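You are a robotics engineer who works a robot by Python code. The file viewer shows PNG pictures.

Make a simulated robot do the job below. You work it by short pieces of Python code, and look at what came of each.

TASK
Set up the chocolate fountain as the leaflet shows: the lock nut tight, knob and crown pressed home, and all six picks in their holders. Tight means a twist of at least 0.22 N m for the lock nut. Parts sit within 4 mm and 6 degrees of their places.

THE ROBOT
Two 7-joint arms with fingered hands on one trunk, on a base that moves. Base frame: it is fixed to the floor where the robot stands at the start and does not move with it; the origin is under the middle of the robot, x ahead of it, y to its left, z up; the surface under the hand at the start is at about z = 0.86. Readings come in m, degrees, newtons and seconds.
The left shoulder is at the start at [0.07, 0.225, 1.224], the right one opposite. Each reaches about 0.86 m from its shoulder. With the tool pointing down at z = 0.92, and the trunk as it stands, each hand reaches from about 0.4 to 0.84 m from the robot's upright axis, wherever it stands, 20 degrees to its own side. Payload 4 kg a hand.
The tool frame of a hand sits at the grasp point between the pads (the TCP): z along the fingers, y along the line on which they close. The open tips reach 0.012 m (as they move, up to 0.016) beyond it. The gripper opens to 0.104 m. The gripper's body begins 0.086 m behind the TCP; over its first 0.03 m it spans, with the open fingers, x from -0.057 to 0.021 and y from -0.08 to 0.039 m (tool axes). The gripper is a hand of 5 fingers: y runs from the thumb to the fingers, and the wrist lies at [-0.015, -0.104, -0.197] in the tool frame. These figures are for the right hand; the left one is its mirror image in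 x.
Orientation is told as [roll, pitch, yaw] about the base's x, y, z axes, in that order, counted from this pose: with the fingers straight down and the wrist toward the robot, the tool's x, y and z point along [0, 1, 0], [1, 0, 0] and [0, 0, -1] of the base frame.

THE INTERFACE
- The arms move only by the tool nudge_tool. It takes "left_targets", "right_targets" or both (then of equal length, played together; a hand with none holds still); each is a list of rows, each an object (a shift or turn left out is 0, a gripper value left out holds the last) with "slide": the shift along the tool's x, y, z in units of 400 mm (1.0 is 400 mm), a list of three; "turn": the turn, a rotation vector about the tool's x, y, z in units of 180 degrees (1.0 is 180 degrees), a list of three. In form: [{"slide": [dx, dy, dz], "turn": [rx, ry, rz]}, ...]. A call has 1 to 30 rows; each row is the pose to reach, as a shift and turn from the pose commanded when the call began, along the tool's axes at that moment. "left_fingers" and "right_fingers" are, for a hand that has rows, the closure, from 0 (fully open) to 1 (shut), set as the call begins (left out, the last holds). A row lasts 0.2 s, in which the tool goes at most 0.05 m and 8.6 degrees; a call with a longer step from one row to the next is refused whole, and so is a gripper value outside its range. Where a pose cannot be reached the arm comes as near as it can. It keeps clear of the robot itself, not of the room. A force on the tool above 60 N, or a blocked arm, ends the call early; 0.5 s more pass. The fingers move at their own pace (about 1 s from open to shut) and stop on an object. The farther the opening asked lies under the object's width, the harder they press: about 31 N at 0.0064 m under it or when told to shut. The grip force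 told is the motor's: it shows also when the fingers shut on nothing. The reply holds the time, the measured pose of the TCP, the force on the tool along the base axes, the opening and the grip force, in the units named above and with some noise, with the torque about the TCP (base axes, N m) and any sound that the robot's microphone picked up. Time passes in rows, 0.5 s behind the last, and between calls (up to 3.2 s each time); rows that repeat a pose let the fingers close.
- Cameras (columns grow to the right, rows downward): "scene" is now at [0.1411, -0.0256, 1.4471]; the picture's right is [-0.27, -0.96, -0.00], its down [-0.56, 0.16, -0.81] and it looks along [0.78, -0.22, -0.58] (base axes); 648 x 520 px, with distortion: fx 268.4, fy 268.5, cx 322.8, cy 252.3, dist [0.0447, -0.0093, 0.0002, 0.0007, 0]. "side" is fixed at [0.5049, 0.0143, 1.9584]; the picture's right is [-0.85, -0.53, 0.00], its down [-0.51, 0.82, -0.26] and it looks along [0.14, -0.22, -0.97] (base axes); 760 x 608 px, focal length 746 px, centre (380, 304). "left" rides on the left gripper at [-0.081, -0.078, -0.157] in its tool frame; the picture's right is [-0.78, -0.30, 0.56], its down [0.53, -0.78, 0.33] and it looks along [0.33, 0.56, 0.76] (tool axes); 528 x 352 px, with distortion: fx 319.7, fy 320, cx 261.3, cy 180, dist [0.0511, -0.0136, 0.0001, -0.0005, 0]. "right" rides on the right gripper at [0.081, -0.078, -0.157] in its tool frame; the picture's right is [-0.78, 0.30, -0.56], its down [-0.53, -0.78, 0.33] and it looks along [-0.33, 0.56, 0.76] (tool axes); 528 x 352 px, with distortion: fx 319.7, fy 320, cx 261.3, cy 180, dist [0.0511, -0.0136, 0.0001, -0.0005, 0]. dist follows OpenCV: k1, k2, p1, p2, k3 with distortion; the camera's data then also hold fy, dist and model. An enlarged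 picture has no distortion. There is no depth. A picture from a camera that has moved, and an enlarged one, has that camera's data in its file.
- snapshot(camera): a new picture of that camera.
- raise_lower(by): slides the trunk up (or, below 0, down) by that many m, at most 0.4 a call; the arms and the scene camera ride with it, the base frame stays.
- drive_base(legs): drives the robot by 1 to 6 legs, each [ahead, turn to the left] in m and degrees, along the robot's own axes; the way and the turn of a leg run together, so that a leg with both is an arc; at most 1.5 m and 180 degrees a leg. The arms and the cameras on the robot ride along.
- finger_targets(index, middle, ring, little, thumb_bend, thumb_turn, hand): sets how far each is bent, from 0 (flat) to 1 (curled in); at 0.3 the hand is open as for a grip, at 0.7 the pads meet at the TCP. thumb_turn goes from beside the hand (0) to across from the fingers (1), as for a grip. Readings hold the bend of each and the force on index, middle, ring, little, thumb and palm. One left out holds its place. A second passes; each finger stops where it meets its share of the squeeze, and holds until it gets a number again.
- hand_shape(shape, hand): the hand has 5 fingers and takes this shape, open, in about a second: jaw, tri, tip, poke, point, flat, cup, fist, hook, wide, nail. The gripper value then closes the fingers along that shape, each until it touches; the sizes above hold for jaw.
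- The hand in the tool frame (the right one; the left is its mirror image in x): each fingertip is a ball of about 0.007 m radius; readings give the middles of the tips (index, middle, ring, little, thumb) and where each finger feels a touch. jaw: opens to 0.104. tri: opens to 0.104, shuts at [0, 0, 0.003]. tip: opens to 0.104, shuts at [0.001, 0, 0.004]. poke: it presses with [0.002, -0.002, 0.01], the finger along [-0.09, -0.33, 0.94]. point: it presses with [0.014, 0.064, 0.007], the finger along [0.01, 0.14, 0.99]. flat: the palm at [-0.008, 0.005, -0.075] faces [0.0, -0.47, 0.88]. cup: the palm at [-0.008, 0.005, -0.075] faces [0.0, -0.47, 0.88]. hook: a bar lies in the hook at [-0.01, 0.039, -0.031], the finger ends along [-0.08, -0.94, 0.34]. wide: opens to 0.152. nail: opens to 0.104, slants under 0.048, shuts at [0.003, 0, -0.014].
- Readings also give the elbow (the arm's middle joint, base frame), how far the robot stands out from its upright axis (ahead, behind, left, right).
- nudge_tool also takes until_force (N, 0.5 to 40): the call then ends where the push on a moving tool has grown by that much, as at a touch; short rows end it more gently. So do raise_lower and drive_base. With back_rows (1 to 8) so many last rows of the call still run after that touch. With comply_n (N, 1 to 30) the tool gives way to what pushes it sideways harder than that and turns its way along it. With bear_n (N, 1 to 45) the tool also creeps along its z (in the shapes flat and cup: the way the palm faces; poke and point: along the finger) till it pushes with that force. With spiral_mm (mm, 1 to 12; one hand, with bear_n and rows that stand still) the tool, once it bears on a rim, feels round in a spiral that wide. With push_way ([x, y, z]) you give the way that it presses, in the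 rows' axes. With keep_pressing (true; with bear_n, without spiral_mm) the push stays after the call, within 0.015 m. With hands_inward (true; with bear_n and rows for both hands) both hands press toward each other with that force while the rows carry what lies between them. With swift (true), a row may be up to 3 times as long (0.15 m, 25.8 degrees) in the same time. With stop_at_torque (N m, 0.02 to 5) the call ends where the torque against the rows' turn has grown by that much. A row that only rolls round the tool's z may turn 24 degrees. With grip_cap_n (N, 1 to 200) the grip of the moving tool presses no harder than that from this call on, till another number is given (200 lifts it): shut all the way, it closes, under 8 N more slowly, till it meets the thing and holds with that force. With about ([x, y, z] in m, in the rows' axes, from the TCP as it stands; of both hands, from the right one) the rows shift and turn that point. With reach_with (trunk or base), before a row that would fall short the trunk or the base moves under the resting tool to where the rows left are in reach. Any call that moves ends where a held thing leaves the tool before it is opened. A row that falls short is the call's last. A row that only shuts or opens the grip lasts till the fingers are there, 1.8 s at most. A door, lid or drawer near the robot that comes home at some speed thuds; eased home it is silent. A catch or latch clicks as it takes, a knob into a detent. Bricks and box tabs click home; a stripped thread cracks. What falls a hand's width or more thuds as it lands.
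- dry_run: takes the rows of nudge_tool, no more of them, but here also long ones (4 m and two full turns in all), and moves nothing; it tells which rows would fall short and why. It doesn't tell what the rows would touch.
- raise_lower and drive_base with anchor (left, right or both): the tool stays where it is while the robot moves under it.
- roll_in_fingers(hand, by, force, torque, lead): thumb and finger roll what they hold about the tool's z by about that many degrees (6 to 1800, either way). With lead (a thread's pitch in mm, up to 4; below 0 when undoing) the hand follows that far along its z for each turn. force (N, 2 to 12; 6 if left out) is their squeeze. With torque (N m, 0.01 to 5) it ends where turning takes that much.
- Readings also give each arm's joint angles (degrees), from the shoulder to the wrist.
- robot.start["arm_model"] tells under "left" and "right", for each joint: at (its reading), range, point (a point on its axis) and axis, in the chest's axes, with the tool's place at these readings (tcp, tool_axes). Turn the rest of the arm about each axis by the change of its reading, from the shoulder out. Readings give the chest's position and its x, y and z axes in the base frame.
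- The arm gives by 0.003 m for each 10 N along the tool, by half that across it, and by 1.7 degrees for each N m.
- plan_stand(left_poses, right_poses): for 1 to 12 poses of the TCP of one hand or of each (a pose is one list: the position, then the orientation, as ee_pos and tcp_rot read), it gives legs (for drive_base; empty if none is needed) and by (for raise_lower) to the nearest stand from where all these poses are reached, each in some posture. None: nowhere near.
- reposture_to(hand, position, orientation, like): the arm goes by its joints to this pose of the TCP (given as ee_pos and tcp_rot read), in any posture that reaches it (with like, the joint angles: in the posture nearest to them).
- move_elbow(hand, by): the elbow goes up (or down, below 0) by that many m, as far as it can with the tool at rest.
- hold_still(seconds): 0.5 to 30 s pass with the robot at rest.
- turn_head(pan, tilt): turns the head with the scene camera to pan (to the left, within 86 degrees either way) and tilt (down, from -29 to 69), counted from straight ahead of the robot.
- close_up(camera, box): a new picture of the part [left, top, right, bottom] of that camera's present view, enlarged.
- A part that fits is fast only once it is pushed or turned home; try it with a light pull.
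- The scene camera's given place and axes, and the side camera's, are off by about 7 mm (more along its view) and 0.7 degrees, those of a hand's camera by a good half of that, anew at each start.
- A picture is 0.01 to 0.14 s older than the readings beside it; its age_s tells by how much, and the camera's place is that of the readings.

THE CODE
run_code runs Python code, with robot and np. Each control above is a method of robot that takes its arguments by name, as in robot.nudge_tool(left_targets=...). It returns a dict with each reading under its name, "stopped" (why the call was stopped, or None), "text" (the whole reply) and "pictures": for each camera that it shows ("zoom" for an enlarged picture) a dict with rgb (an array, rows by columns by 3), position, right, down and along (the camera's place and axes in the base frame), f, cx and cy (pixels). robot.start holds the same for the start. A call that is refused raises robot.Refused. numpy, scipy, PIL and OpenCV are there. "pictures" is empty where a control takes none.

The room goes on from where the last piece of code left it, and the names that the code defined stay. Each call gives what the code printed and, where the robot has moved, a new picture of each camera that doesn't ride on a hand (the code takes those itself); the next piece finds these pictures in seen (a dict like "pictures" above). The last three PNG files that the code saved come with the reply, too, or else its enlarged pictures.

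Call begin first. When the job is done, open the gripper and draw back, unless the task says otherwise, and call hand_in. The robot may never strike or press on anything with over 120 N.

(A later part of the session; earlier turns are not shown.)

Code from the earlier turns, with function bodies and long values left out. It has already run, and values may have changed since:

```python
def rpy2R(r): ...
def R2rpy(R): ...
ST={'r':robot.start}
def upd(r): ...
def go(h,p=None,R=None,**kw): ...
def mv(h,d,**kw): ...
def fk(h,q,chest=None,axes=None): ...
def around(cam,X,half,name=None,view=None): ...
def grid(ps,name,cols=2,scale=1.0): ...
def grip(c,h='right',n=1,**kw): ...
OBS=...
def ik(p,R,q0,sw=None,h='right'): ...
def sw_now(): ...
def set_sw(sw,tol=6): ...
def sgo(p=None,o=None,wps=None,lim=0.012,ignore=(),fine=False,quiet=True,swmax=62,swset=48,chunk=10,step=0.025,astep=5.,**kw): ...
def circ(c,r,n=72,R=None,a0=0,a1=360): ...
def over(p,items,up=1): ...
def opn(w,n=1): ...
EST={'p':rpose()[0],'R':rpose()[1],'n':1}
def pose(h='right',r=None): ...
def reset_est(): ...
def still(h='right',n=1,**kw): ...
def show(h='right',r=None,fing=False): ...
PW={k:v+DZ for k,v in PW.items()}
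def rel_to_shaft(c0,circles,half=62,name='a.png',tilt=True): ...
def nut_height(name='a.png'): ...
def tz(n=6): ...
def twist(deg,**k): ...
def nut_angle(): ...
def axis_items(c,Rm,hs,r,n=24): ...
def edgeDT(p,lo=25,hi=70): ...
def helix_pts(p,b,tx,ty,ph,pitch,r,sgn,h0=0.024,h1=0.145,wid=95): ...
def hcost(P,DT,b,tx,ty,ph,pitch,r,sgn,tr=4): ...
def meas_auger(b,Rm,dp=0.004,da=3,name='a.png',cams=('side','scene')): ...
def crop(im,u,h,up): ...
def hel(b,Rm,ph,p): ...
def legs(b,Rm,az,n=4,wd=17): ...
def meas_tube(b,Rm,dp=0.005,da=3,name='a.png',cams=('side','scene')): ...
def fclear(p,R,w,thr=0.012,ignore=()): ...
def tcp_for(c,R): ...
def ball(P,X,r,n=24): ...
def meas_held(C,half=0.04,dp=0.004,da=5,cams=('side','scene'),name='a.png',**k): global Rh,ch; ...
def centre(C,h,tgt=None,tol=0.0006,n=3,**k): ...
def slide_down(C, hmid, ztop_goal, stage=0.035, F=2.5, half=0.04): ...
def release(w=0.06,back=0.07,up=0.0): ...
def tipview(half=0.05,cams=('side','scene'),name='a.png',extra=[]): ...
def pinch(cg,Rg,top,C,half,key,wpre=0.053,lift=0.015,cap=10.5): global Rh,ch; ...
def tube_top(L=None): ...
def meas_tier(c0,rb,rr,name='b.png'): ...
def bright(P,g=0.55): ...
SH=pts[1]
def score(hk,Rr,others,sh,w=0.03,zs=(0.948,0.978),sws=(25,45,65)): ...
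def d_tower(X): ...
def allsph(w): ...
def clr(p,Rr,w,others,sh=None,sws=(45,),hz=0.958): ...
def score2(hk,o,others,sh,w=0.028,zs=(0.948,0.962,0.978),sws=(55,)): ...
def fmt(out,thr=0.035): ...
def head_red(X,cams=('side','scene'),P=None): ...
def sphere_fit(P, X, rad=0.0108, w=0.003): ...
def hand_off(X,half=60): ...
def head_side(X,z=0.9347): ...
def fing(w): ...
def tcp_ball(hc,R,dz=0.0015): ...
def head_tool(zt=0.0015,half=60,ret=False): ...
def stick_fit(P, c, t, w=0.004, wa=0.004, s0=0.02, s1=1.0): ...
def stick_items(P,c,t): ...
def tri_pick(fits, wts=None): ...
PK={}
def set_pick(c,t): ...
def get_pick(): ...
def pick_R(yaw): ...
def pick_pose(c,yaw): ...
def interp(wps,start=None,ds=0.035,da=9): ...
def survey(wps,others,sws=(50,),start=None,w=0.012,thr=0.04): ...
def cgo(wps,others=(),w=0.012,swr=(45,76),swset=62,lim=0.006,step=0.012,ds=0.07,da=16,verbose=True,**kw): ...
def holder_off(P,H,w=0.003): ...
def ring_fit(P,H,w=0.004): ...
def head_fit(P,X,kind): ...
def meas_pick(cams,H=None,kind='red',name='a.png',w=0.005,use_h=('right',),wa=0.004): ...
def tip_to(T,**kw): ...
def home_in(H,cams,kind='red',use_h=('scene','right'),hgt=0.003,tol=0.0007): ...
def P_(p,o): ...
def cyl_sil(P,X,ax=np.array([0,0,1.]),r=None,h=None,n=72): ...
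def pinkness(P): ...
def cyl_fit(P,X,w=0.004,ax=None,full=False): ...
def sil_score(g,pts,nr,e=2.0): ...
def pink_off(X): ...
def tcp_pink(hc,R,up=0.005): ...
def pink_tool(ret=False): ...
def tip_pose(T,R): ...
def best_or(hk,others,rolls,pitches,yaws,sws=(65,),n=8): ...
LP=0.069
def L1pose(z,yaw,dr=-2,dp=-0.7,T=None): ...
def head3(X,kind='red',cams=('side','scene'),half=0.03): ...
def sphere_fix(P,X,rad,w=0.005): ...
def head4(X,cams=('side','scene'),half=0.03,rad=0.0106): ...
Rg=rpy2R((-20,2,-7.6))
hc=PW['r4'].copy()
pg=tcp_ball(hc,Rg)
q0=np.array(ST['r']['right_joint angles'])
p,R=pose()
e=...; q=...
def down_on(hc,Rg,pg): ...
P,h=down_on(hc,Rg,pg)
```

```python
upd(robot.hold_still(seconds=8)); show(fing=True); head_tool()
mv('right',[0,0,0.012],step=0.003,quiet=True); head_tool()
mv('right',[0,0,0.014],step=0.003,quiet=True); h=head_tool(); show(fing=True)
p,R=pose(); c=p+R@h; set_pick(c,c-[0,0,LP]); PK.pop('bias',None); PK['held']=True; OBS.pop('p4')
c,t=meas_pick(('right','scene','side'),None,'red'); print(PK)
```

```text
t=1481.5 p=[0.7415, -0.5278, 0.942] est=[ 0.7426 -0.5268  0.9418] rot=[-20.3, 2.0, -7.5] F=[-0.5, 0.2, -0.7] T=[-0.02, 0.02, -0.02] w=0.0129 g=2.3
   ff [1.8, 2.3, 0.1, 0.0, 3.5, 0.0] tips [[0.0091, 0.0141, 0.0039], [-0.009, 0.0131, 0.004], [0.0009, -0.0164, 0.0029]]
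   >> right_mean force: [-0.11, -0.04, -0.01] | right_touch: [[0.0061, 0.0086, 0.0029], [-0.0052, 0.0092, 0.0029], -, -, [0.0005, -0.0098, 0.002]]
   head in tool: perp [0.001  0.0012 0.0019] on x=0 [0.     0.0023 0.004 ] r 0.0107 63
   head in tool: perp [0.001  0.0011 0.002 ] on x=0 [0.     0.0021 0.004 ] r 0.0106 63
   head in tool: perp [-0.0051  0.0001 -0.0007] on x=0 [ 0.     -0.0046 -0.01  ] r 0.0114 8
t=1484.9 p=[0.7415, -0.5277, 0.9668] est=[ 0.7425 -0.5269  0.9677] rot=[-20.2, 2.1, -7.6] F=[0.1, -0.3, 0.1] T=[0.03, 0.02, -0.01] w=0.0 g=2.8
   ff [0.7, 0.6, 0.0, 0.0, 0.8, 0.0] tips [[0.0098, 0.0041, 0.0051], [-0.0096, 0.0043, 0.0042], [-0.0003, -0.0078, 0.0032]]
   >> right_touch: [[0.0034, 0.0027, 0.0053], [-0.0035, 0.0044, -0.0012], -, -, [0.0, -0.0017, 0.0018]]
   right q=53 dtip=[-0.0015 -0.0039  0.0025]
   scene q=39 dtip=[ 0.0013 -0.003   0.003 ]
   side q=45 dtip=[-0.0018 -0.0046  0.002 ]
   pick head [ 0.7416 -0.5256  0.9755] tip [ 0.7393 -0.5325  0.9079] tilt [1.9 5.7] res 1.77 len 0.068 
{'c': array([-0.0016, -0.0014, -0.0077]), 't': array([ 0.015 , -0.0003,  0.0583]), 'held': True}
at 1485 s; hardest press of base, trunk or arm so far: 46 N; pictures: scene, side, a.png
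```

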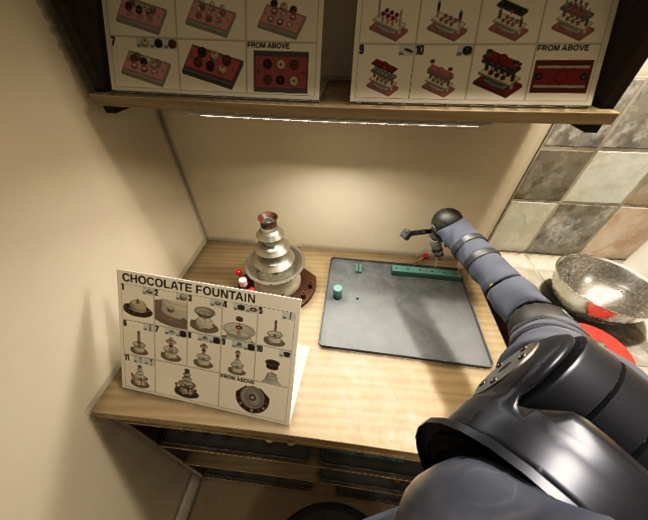

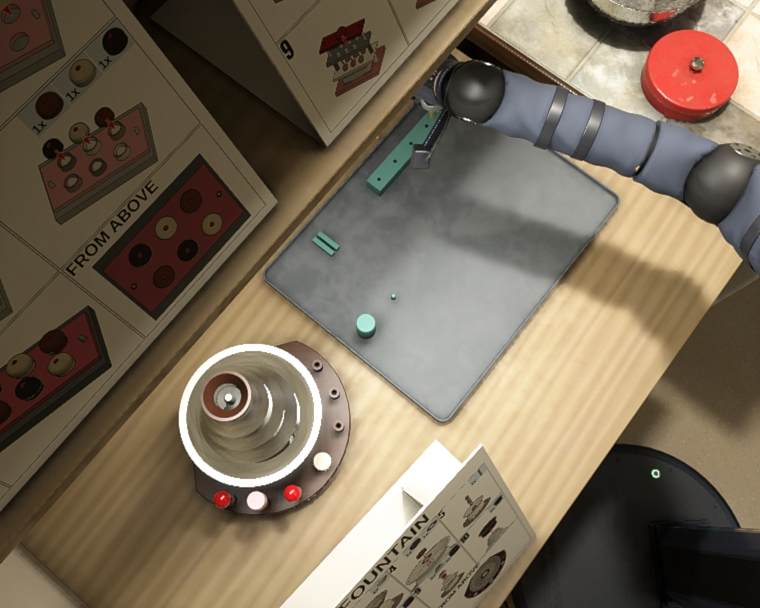

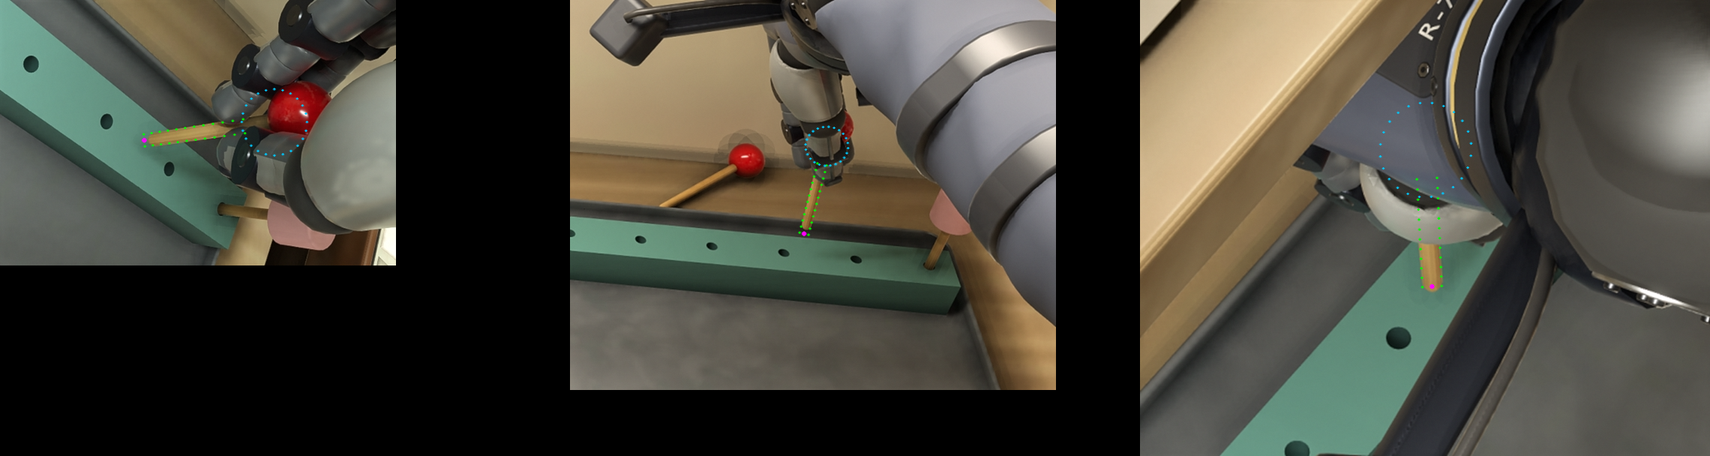

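```python
c,t=get_pick(); p,R=pose()
P=around('right',c+[0,0,0.008],70); Y,q=sphere_fix(P,c+[0,0,0.008],0.0106,w=0.012); print(Y,q,R.T@(Y-p))
Ps=around('scene',c,22); Y2,q2=sphere_fix(Ps,Y,0.0106,w=0.008); print(Y2,q2)
grid([over(P,[ball(P,Y,0.0106)]),over(Ps,[ball(Ps,Y2,0.0106)])],'b.png',cols=2)
set_pick(Y,t)
c,t=meas_pick(('right','scene','side'),None,'red'); print(PK); r=still(n=5); show(fing=True)
```

```text
[ 0.7454 -0.525   0.9848] 22.792226791381836 [-0.0037  0.0021 -0.0168]
[ 0.7442 -0.5266  0.9844] 14.602410316467285
   right q=67 dtip=[ 0.0009 -0.0014  0.0014]
   scene q=55 dtip=[ 0.0021 -0.0007  0.0024]
   side q=43 dtip=[-0.0003 -0.001   0.0005]
   pick head [ 0.7463 -0.5266  0.9831] tip [ 0.7386 -0.5312  0.9133] tilt [6.4 3.8] res 0.6 len 0.0704 
{'c': array([-0.0045,  0.0032, -0.0149]), 't': array([ 0.0143, -0.0014,  0.0528]), 'held': True}
t=1486.0 p=[0.7416, -0.5277, 0.9669] est=[ 0.7425 -0.5269  0.9677] rot=[-20.2, 2.1, -7.6] F=[-0.3, -0.6, -0.6] T=[0.02, -0.01, 0.0] w=0.0 g=2.8
   ff [2.3, 2.6, 0.1, 0.1, 3.6, 0.0] tips [[0.0081, 0.0052, 0.0044], [-0.0082, 0.0016, 0.0038], [-0.0005, -0.006, 0.0028]]
   >> right_mean force: [0.09, 0.15, -0.16] | right_touch: [[0.0053, 0.0098, -0.0176], [-0.0055, 0.0119, -0.0104], -, -, [-0.0011, -0.007, -0.0163]]
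at 1486 s; hardest press of base, trunk or arm so far: 46 N; pictures: scene, side, b.png, a.png
```

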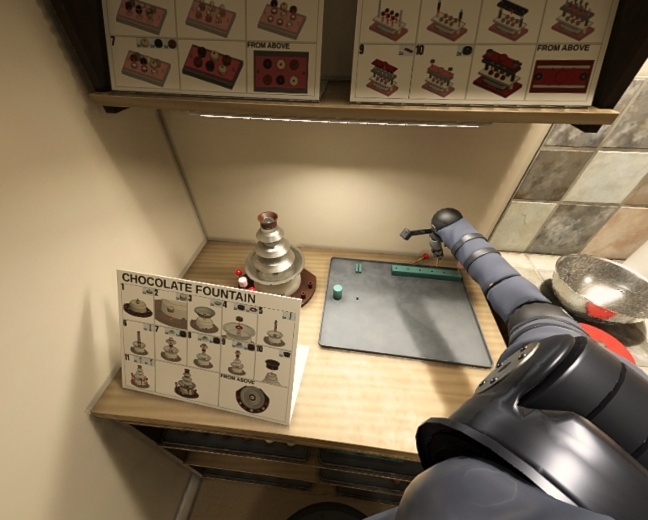

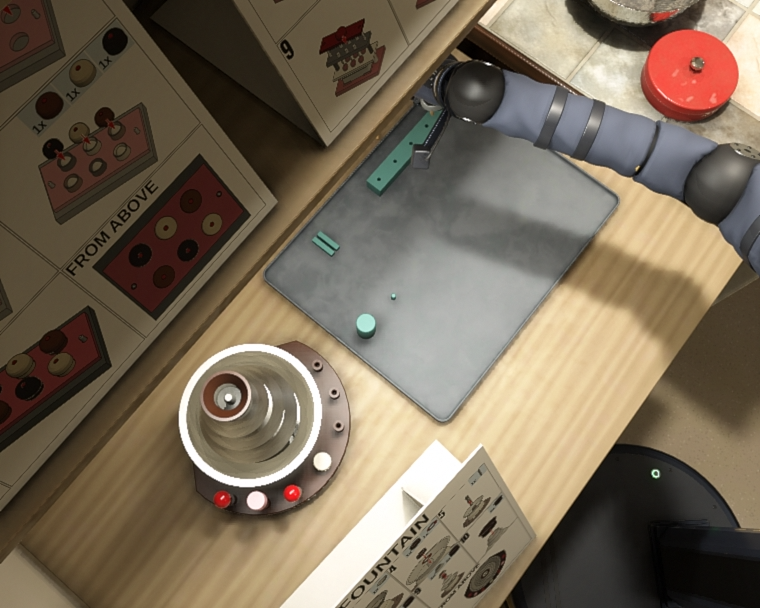

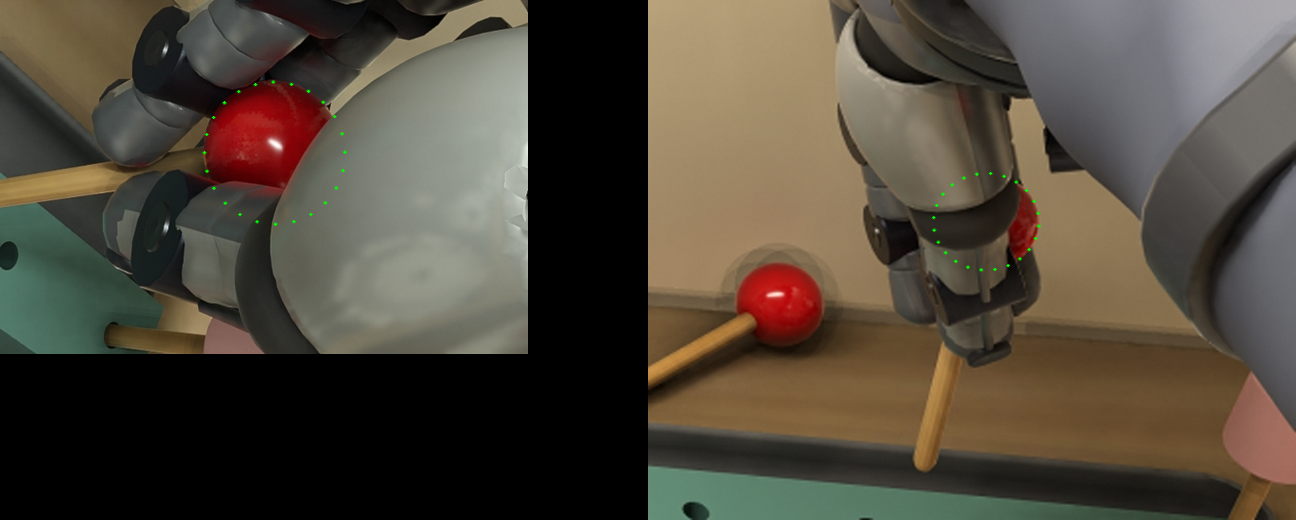

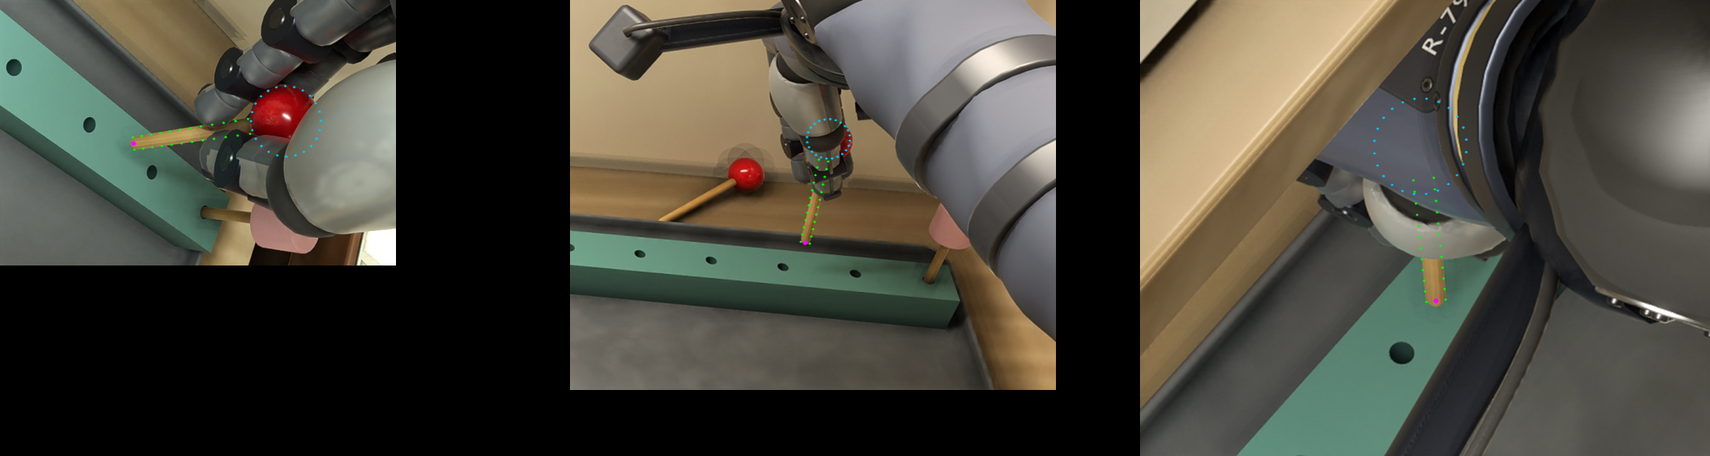

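```python
upd(robot.hold_still(seconds=5)); show(fing=True)
c,t=meas_pick(('right','scene','side'),None,'red'); print(PK)
def score3(hk,yaw,others,ws=(0.008,0.03),zs=(-0.0205,-0.008,0.005,0.02),sws=(50,),do=(0,0)):
    Rr=rpy2R(R2rpy(pick_R(yaw))+[*do,0]); out={}
    for z in zs:
        pp,_=tip_pose(PW[hk]+[0,0,z],Rr)
        for w in ws:
            for k,v in clr(pp,Rr,w,others,SH,sws).items():
                if k not in out or v[0]<out[k][0]: out[k]=v
    return min(v[0] for v in out.values()),out
print(R2rpy(pick_R(0)))
for hk in ('R1','R3'):
    rs=sorted([(score3(hk,y,('L1',),sws=(35,50,65)),y) for y in range(-90,150,5)],key=lambda a:-a[0][0])
    for (s,out),y in rs[:6]: print(hk,y,round(s,4),fmt(out,0.03))
```

```text
t=1491.0 p=[0.7416, -0.5277, 0.9669] est=[ 0.7425 -0.5269  0.9677] rot=[-20.2, 2.1, -7.6] F=[-0.3, 0.5, -0.4] T=[0.0, 0.03, 0.01] w=0.0 g=2.3
   ff [2.1, 2.3, 0.0, 0.1, 2.8, 0.1] tips [[0.0086, 0.004, 0.0041], [-0.0083, 0.001, 0.0042], [-0.0005, -0.006, 0.0028]]
   >> right_mean force: [0.04, -0.03, -0.12] | right_touch: [[0.0038, 0.0031, 0.0055], [-0.0022, 0.0037, 0.0003], -, -, [0.0016, -0.0008, 0.0003]]
   right q=41 dtip=[ 0.0025 -0.0021  0.0025]
   scene q=52 dtip=[ 0.0013 -0.0033  0.0033]
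   side q=14 dtip=[ 0.0011 -0.0031  0.0019]
   pick head [ 0.7482 -0.5253  0.9833] tip [ 0.7419 -0.5354  0.9144] tilt [5.3 8.5] res 0.45 len 0.07 
{'c': array([-0.0032,  0.0049, -0.0156]), 't': array([0.0103, 0.0024, 0.053 ]), 'held': True}
[-11.108   -2.1087  -0.    ]
R1 -75 0.0031 {'plate': (0.0213, 'itip'), 'tow': (0.0019, 'tMCP/bowl'), 'arm': (0.01, 'sw65'), 'reach': (0.0053, '')}
R1 -70 0.0014 {'plate': (0.0213, 'itip'), 'tow': (0.0008, 'iPIP/bowl'), 'arm': (0.0069, 'sw65'), 'reach': (0.0132, '')}
R1 -65 -0.0027 {'plate': (0.0213, 'itip'), 'tow': (-0.0017, 'iPIP/bowl'), 'arm': (0.0046, 'sw65'), 'reach': (0.0215, '')}
R1 -80 -0.0033 {'plate': (0.0213, 'itip'), 'tow': (-0.0011, 'tmid/bowl'), 'arm': (0.0143, 'sw65'), 'reach': (-0.0022, '')}
R1 -60 -0.0065 {'plate': (0.0213, 'itip'), 'tow': (-0.0041, 'iPIP/bowl'), 'arm': (0.0017, 'sw65')}
R1 -55 -0.01 {'plate': (0.0213, 'itip'), 'tow': (-0.0062, 'iPIP/bowl'), 'arm': (-0.0006, 'sw65')}
R3 -25 0.0038 {'plate': (0.0213, 'itip'), 'tow': (0.0024, 'iPIP/bowl')}
R3 -20 -0.0003 {'plate': (0.0213, 'itip'), 'tow': (-0.0002, 'iPIP/bowl')}
R3 -30 -0.0003 {'plate': (0.0213, 'itip'), 'tow': (-0.0002, 'tMCP/bowl')}
R3 -15 -0.0042 {'plate': (0.0213, 'itip'), 'tow': (-0.0026, 'iPIP/bowl')}
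R3 -35 -0.0052 {'plate': (0.0213, 'itip'), 'tow': (-0.0033, 'tmid/bowl')}
R3 -10 -0.008 {'plate': (0.0213, 'itip'), 'tow': (-0.005, 'iPIP/bowl')}
at 1491 s; hardest press of base, trunk or arm so far: 46 N; pictures: scene, side, a.png
```

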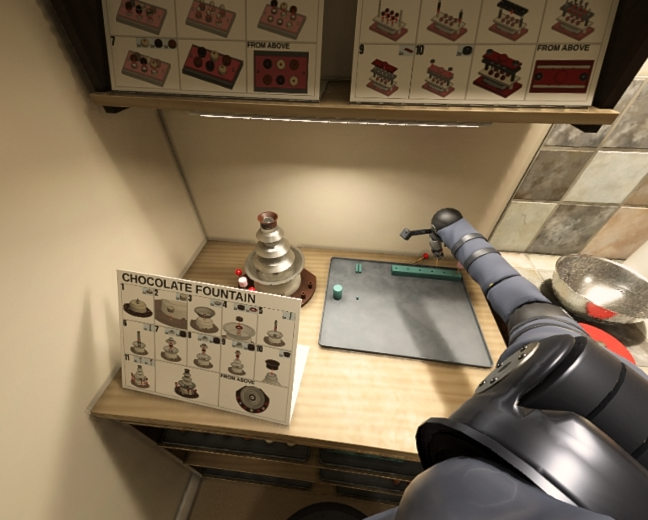

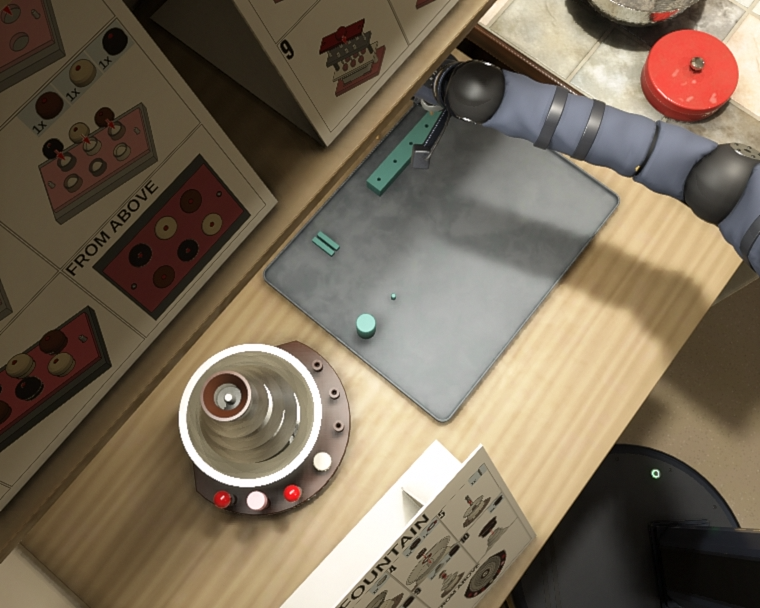

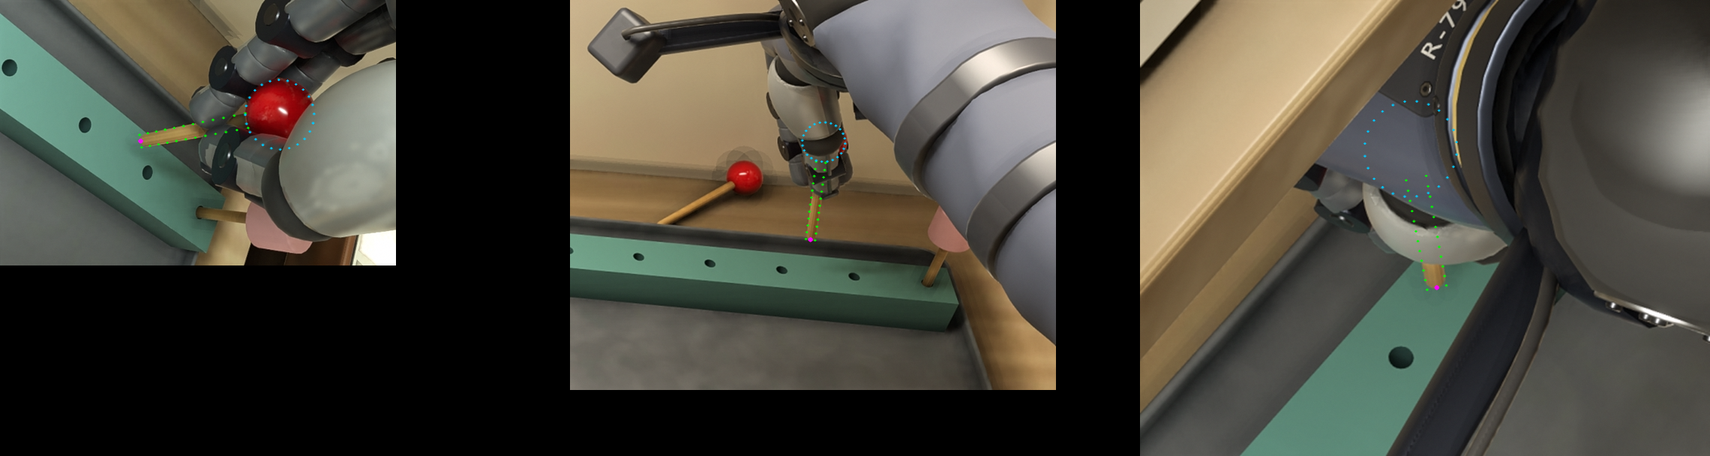

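```python
for hk,ys in (('R1',range(115,150,5)),('R3',list(range(-40,-10,5))+list(range(130,185,10)))):
  for y in ys:
    print(hk,y,[ (z,fmt(score3(hk,y,('L1',),zs=(z,),ws=(0.004,0.027))[1],0.012)) for z in (0.003,-0.006,-0.011,-0.016)])
```

```text
R1 115 [(0.003, {'tow': (0.0037, 'mDIP/bowl')}), (-0.006, {'tow': (0.0062, 'mDIP/bowl')}), (-0.011, {'tow': (0.0013, 'rPIP/bowl')}), (-0.016, {'tow': (-0.0037, 'rPIP/bowl')})]
R1 120 [(0.003, {'tow': (0.0046, 'mDIP/bowl')}), (-0.006, {'tow': (0.0063, 'rPIP/bowl')}), (-0.011, {'tow': (0.0013, 'rPIP/bowl')}), (-0.016, {'tow': (-0.0037, 'rPIP/bowl')})]
R1 125 [(0.003, {'tow': (0.0056, 'mDIP/bowl')}), (-0.006, {'tow': (0.0065, 'rPIP/bowl')}), (-0.011, {'tow': (0.0017, 'rPIP/bowl')}), (-0.016, {'tow': (-0.0029, 'rPIP/bowl')})]
R1 130 [(0.003, {'tow': (0.0067, 'mDIP/bowl')}), (-0.006, {'tow': (0.0073, 'rPIP/bowl')}), (-0.011, {'tow': (0.0027, 'rmid/bowl')}), (-0.016, {'tow': (-0.0022, 'rmid/bowl')})]
R1 135 [(0.003, {'tow': (0.0077, 'mDIP/bowl')}), (-0.006, {'tow': (0.0079, 'rmid/bowl')}), (-0.011, {'tow': (0.003, 'rmid/bowl')}), (-0.016, {'tow': (-0.0019, 'rDIP/bowl')})]
R1 140 [(0.003, {'tow': (0.0063, 'tIP/bowl')}), (-0.006, {'tow': (0.007, 'tIP/bowl')}), (-0.011, {'tow': (0.0031, 'rDIP/bowl')}), (-0.016, {'tow': (-0.0019, 'rDIP/bowl')})]
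R1 145 [(0.003, {'tow': (0.0032, 'tIP/bowl')}), (-0.006, {'tow': (0.0041, 'tIP/bowl')}), (-0.011, {'tow': (0.0031, 'rDIP/bowl')}), (-0.016, {'tow': (-0.0019, 'rDIP/bowl')})]
R3 -40 [(0.003, {'tow': (-0.0045, 'tIP/bowl')}), (-0.006, {'tow': (-0.0061, 'camera/t3')}), (-0.011, {'tow': (-0.0092, 'camera/t3')}), (-0.016, {'tow': (-0.0078, 'tmid/bowl')})]
R3 -35 [(0.003, {'tow': (-0.0015, 'tIP/bowl')}), (-0.006, {'tow': (-0.0002, 'tIP/bowl')}), (-0.011, {'tow': (-0.0029, 'tmid/bowl')}), (-0.016, {'tow': (-0.004, 'tmid/bowl')})]
R3 -30 [(0.003, {'tow': (0.0015, 'tIP/bowl')}), (-0.006, {'tow': (0.0025, 'tIP/bowl')}), (-0.011, {'tow': (0.0001, 'tmid/bowl')}), (-0.016, {'tow': (-0.0007, 'tmid/bowl')})]
R3 -25 [(0.003, {'tow': (0.0031, 'iDIP/bowl')}), (-0.006, {'tow': (0.002, 'imid/bowl')}), (-0.011, {'tow': (0.0029, 'imid/bowl')}), (-0.016, {'tow': (0.0018, 'iPIP/bowl')})]
R3 -20 [(0.003, {'tow': (0.0022, 'iDIP/bowl')}), (-0.006, {'tow': (0.0003, 'imid/bowl')}), (-0.011, {'tow': (0.0007, 'iPIP/bowl')}), (-0.016, {'tow': (-0.0007, 'iPIP/bowl')})]
R3 -15 [(0.003, {'tow': (0.0012, 'iDIP/bowl')}), (-0.006, {'tow': (-0.0014, 'imid/bowl')}), (-0.011, {'tow': (-0.0013, 'iPIP/bowl')}), (-0.016, {'tow': (-0.0031, 'iPIP/bowl')})]
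R3 130 [(0.003, {'tow': (-0.0069, 'mDIP/bowl'), 'reach': (0.0079, '')}), (-0.006, {'tow': (-0.0023, 'mDIP/bowl'), 'reach': (0.005, '')}), (-0.011, {'tow': (0.001, 'mDIP/bowl'), 'reach': (0.0034, '')}), (-0.016, {'tow': (-0.0036, 'mPIP/bowl'), 'reach': (0.0017, '')})]
R3 140 [(0.003, {'tow': (-0.0039, 'mDIP/bowl'), 'reach': (-0.01, '')}), (-0.006, {'tow': (0.0, 'mDIP/bowl'), 'reach': (-0.0128, '')}), (-0.011, {'tow': (0.0025, 'mPIP/bowl'), 'reach': (-0.0144, '')}), (-0.016, {'tow': (-0.0024, 'rmid/bowl'), 'reach': (-0.0161, '')})]
R3 150 [(0.003, {'tow': (-0.0004, 'mDIP/bowl'), 'reach': (-0.0265, '')}), (-0.006, {'tow': (0.0027, 'mDIP/bowl'), 'reach': (-0.0293, '')}), (-0.011, {'tow': (0.0015, 'rPIP/bowl'), 'reach': (-0.0309, '')}), (-0.016, {'tow': (-0.0033, 'rPIP/bowl'), 'reach': (-0.0325, '')})]
R3 160 [(0.003, {'tow': (0.003, 'mDIP/bowl'), 'reach': (-0.0413, '')}), (-0.006, {'tow': (0.0056, 'mDIP/bowl'), 'reach': (-0.044, '')}), (-0.011, {'tow': (0.0013, 'rPIP/bowl'), 'reach': (-0.0455, '')}), (-0.016, {'tow': (-0.0037, 'rPIP/bowl'), 'reach': (-0.0471, '')})]
R3 170 [(0.003, {'tow': (0.0048, 'mDIP/bowl'), 'reach': (-0.0539, '')}), (-0.006, {'tow': (0.0063, 'rPIP/bowl'), 'reach': (-0.0566, '')}), (-0.011, {'tow': (0.0013, 'rPIP/bowl'), 'reach': (-0.0581, '')}), (-0.016, {'tow': (-0.0036, 'rPIP/bowl'), 'reach': (-0.0597, '')})]
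R3 180 [(0.003, {'tow': (0.0069, 'mDIP/bowl'), 'reach': (-0.0642, '')}), (-0.006, {'tow': (0.0076, 'rPIP/bowl'), 'reach': (-0.0668, '')}), (-0.011, {'tow': (0.0028, 'rmid/bowl'), 'reach': (-0.0683, '')}), (-0.016, {'tow': (-0.0021, 'rmid/bowl'), 'reach': (-0.0699, '')})]
at 1491 s; hardest press of base, trunk or arm so far: 46 N; pictures: none, as the robot has not moved
```

```python
H=PW['R1']; OT=('L3','L2','L1'); c,t=get_pick()
cgo([pick_pose(c+[-0.02,0.02,0.03],-5),pick_pose((0.66,-0.38,1.04),8)],others=OT,w=0.008,swr=(25,72),swset=55,step=0.01); show(fing=True)
c,t=meas_pick(('right','scene','side'),None,'red'); print(PK, R2rpy(pick_R(0)))
```

```text
[ 0.724 -0.505  0.997] 54 [2.2, 2.2] 2.9 {}
[ 0.701 -0.463  1.006] 54 [2.3, 2.3] 2.9 {}
[ 0.678 -0.422  1.015] 55 [2.1, 2.3] 2.9 {}
[ 0.656 -0.381  1.024] 54 [2.2, 2.3] 3.0 {}
t=1498.0 p=[0.6561, -0.3813, 1.025] est=[ 0.6557 -0.3806  1.0241] rot=[-10.9, -2.0, 8.3] F=[1.1, -0.3, 0.1] T=[0.01, 0.01, -0.02] w=0.0 g=2.6
   ff [2.2, 2.3, 0.0, 0.1, 3.0, 0.0] tips [[0.0086, 0.004, 0.0041], [-0.0083, 0.001, 0.0042], [-0.0005, -0.006, 0.0028]]
   >> right_touch: [[0.0037, 0.0032, 0.0053], [-0.0022, 0.0041, 0.0001], -, -, [0.0014, -0.0015, -0.0003]]
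   right q=60 dtip=[ 0.0006 -0.0001  0.0004]
   scene q=64 dtip=[ 0.0007 -0.0012  0.0011]
   side q=37 dtip=[-0.0008 -0.0007  0.0002]
   pick head [ 0.6577 -0.3788  1.0417] tip [ 0.6593 -0.38    0.9727] tilt [-1.3  0.9] res 0.81 len 0.0691 
{'c': array([-0.0019,  0.0028, -0.0175]), 't': array([0.01  , 0.0017, 0.0505]), 'held': True} [-9.971  -0.9491  0.    ]
at 1498 s; hardest press of base, trunk or arm so far: 46 N; pictures: scene, side, a.png
```

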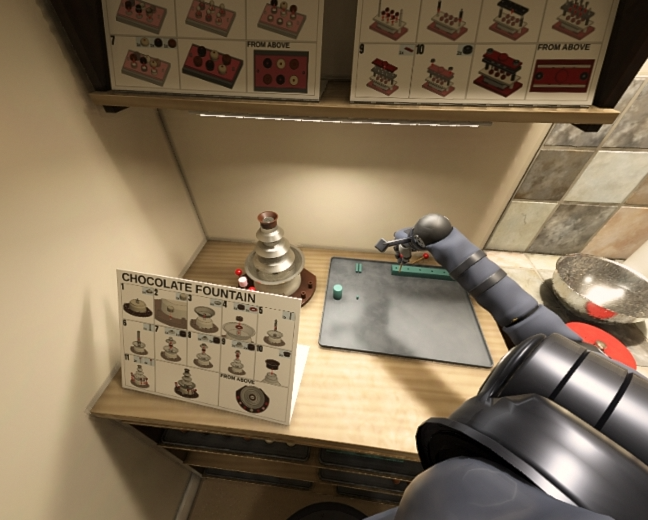

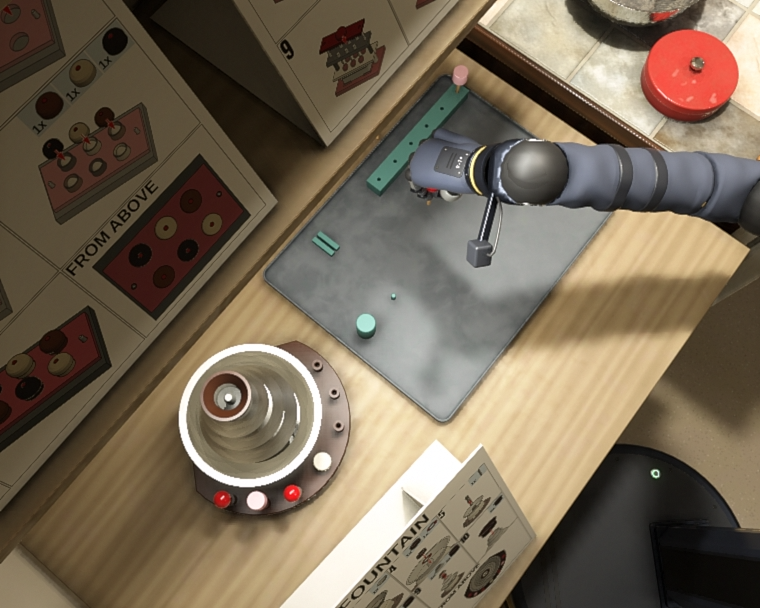

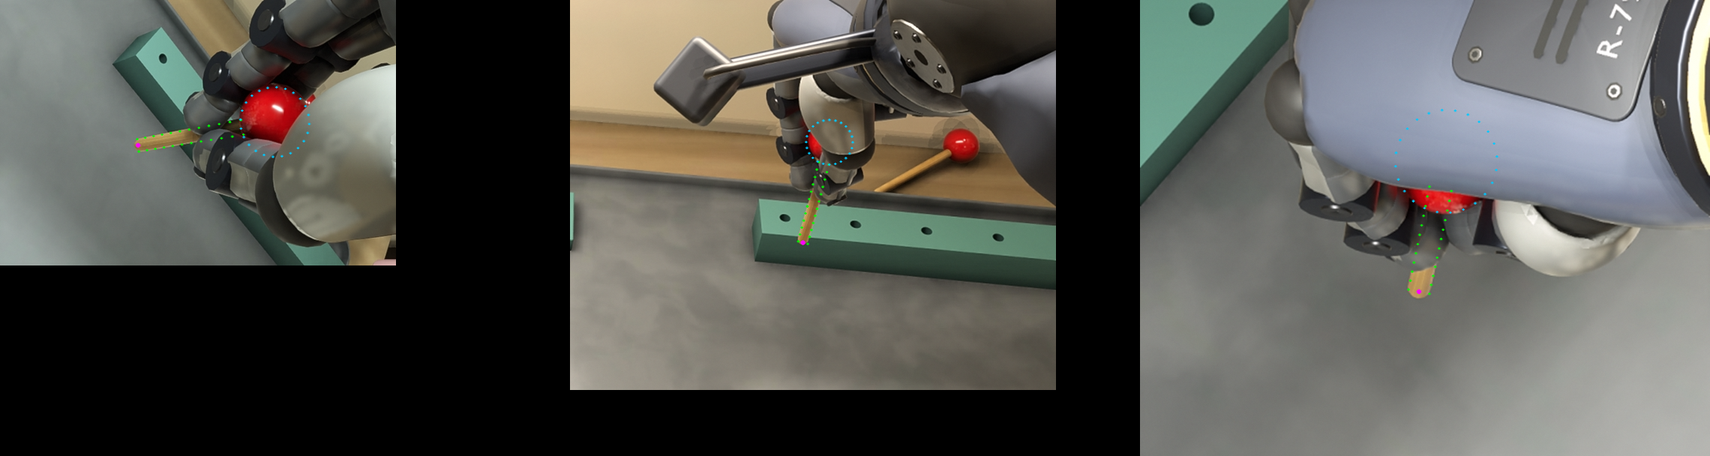

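```python
R133=pick_R(133)
W=[pick_pose((0.635,-0.26,1.07),50),pick_pose((0.612,-0.15,1.075),95),pick_pose((0.598,-0.075,1.055),128),tip_pose(H+[-0.004,-0.002,0.045],R133),tip_pose(H+[0,0,0.02],R133)]
print(sw_now())
cgo(W,others=OT,w=0.008,swr=(25,72),swset=55,step=0.012,da=14); show(fing=True)
c,t=meas_pick(('right','scene','side'),H,'red',use_h=('right','scene')); print(PK, R2rpy(pick_R(0)))
```

```text
54.39001265882451
[ 0.65  -0.351  1.031] 56 [2.2, 2.3] 2.9 {}
[ 0.645 -0.322  1.038] 58 [2.1, 2.3] 2.9 {}
[ 0.639 -0.292  1.045] 59 [2.2, 2.3] 2.8 {}
[ 0.634 -0.263  1.052] 60 [2.2, 2.4] 2.9 {}
[ 0.629 -0.235  1.054] 61 [2.1, 2.3] 2.8 {}
[ 0.624 -0.207  1.055] 59 [2.2, 2.3] 2.7 {}
[ 0.619 -0.18   1.056] 57 [2.2, 2.3] 2.8 {}
[ 0.613 -0.152  1.057] 54 [2.1, 2.4] 2.8 {}
[ 0.609 -0.127  1.051] 51 [2.1, 2.3] 2.8 {}
[ 0.605 -0.102  1.044] 49 [2.0, 2.5] 2.9 {}
[ 0.601 -0.076  1.037] 47 [2.0, 2.4] 2.8 {}
[ 0.606 -0.056  0.997] 46 [2.2, 2.3] 2.7 {'tow': (0.0212, 'mtip/bowl')}
Traceback (most recent call last):
  File "code247", line 4, in <module>
    cgo(W,others=OT,w=0.008,swr=(25,72),swset=55,step=0.012,da=14); show(fing=True)
    ~~~^^^^^^^^^^^^^^^^^^^^^^^^^^^^^^^^^^^^^^^^^^^^^^^^^^^^^^^^^^^
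  File "code187", line 8, in cgo
    if bad: raise RuntimeError(f'not clear at {pp} sw {sw}: {bad}')
            ^^^^^^^^^^^^^^^^^^^^^^^^^^^^^^^^^^^^^^^^^^^^^^^^^^^^^^^
RuntimeError: not clear at [ 0.6096 -0.0535  0.9721] sw 37.799168662112564: {'tow': (np.float64(0.006511068138488774), np.float64(0.0040694175865554835), 'mtip/bowl')}
at 1514 s; hardest press of base, trunk or arm so far: 46 N; pictures: scene, side
```

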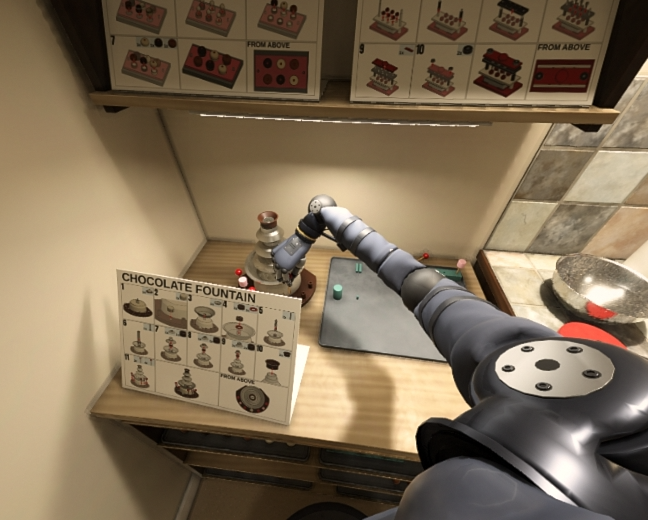

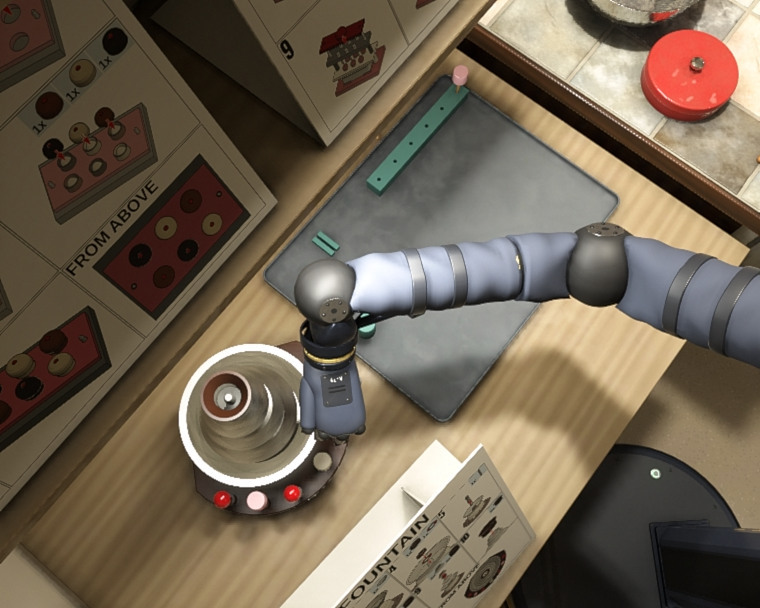

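```python
cgo([tip_pose(H+[-0.004,-0.002,0.014],R133),tip_pose(H+[0,0,0.007],R133)],others=OT,w=0.004,swr=(25,72),swset=55,step=0.004,ds=0.03,lim=0.004,until_force=2); show(fing=True)
c,t=meas_pick(('right','scene'),H,'red',use_h=('right','scene')); print(PK, R2rpy(pick_R(0)))
```

```text
[ 0.606 -0.056  0.982] 46 [2.2, 2.3] 2.8 {'tow': (0.0098, 'mtip/bowl')}
[ 0.606 -0.056  0.966] 46 [2.2, 2.4] 2.8 {'tow': (0.0084, 'mtip/bowl')}
[ 0.609 -0.053  0.959] 46 [2.2, 2.3] 2.9 {'tow': (0.007, 'mDIP/bowl')}
t=1518.6 p=[0.6077, -0.0532, 0.9591] est=[ 0.6094 -0.0535  0.9591] rot=[-10.1, -1.1, 133.2] F=[0.0, -0.2, 0.2] T=[0.04, 0.04, -0.02] w=0.0 g=2.5
   ff [2.2, 2.3, 0.0, 0.0, 2.9, 0.1] tips [[0.0086, 0.004, 0.0041], [-0.0083, 0.001, 0.0042], [0.0003, -0.0068, 0.0021]]
   >> right_touch: [[0.0033, 0.002, 0.0051], [-0.0019, 0.0042, -0.0001], -, -, [0.0013, -0.0011, -0.0008]]
   right q=62 dtip=[-0.001  -0.0001 -0.0002] holder [ 0.0009 -0.0008  0.    ] q=0.55
   scene q=30 dtip=[0.0017 0.0036 0.0018] holder [-0.004   0.0019  0.    ] q=0.00
   pick head [ 0.6061 -0.0514  0.9777] tip [ 0.6047 -0.0526  0.9087] tilt [1.1 1. ] res 0 len 0.069 tip-holder [-0.0023 -0.0002  0.0081]
{'c': array([-0.0023,  0.0041, -0.0185]), 't': array([0.0115, 0.0029, 0.0491]), 'held': True, 'bias': array([-0.0009,  0.0006,  0.0003])} [-11.4991  -0.9365  -0.    ]
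at 1519 s; hardest press of base, trunk or arm so far: 46 N; pictures: scene, side, a.png
```

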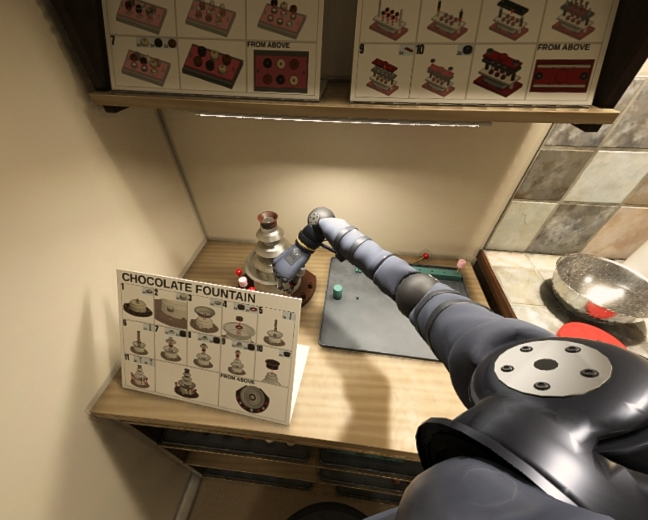

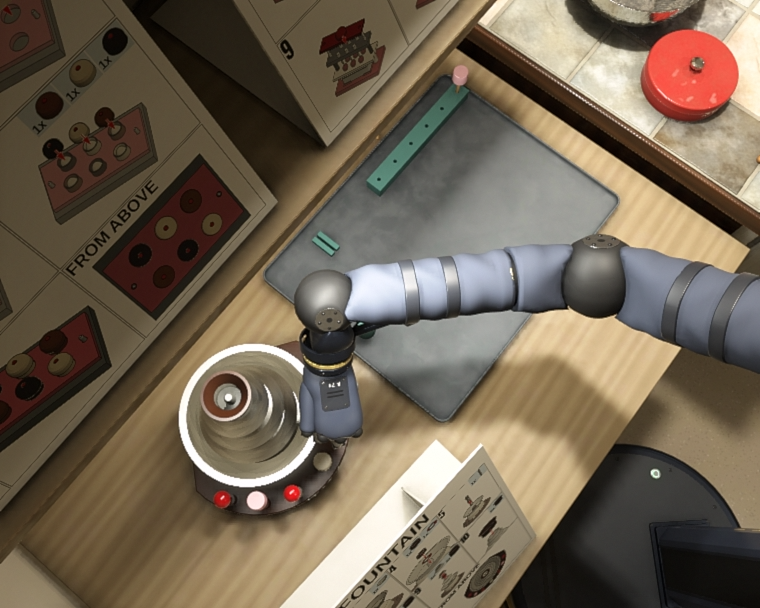

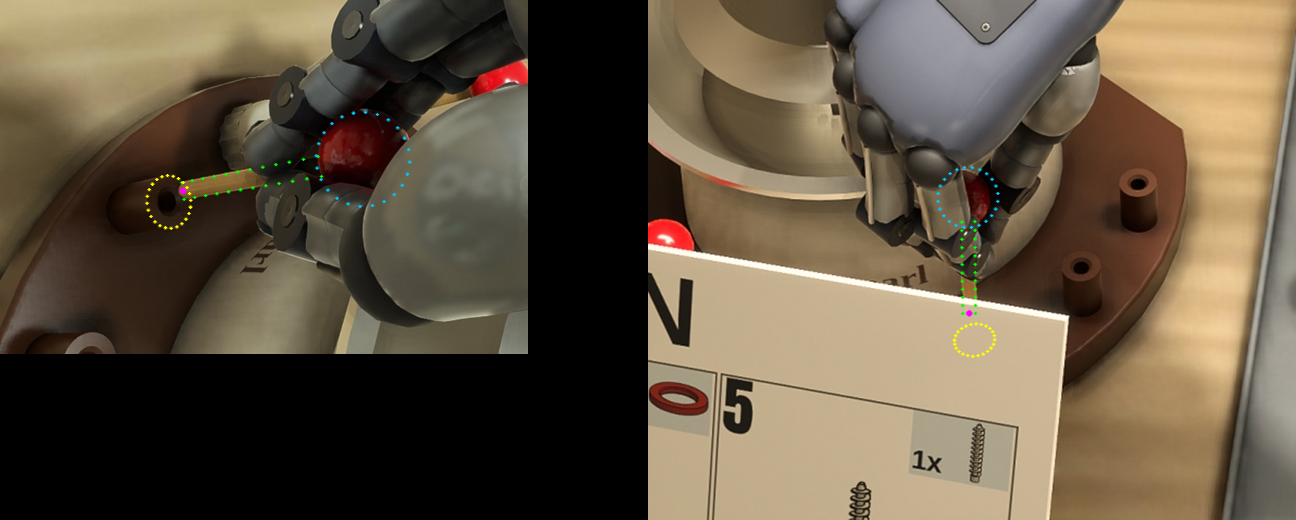

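```python
p1,R1=tip_to(H+[-0.0003,0,0.004]); go('right',p1,R1,step=0.002,quiet=True)
c,t=meas_pick(('right',),H,'red',use_h=('right',),w=0.003,wa=0.003,name=None)
Ps=around('scene',H+[0,-0.01,0.02],24); 
for k in ('R2','R3'): print(k,ring_fit(Ps,PW[k])[0]-PW[k],ring_fit(Ps,PW[k])[1])
Ph=around('right',H+[0,0,0.005],50)
grid([over(Ph,stick_items(Ph,c,t)+[circ(H,0.0075,n=24)]),over(Ps,stick_items(Ps,c,t)+[circ(PW[k],0.0075,n=24) for k in ('R1','R2','R3')])],'a.png',cols=2,scale=1.4); show()
```

```text
right q=60 dtip=[ 0.0009 -0.0002 -0.    ] holder [-0.0003 -0.0016  0.    ] q=0.57
   pick head [ 0.6094 -0.0509  0.9741] tip [ 0.608  -0.0515  0.9051] tilt [1.2 0.4] res 0 len 0.069 tip-holder [0.0009 0.001  0.0045]
R2 [0.0008 0.0002 0.    ] 0.582526445388794
R3 [0.0008 0.0002 0.    ] 0.699627697467804
t=1519.5 p=[0.6114, -0.0535, 0.9546] est=[ 0.6114 -0.0533  0.9549] rot=[-10.1, -1.1, 133.2] F=[0.3, -0.4, 0.5] T=[-0.02, 0.0, 0.01] w=0.0 g=2.6
   >> right_touch: [[0.0028, 0.0036, 0.0042], [-0.0018, 0.004, 0.0005], -, -, [0.0016, -0.0004, -0.001]]
at 1520 s; hardest press of base, trunk or arm so far: 46 N; pictures: scene, side, a.png
```

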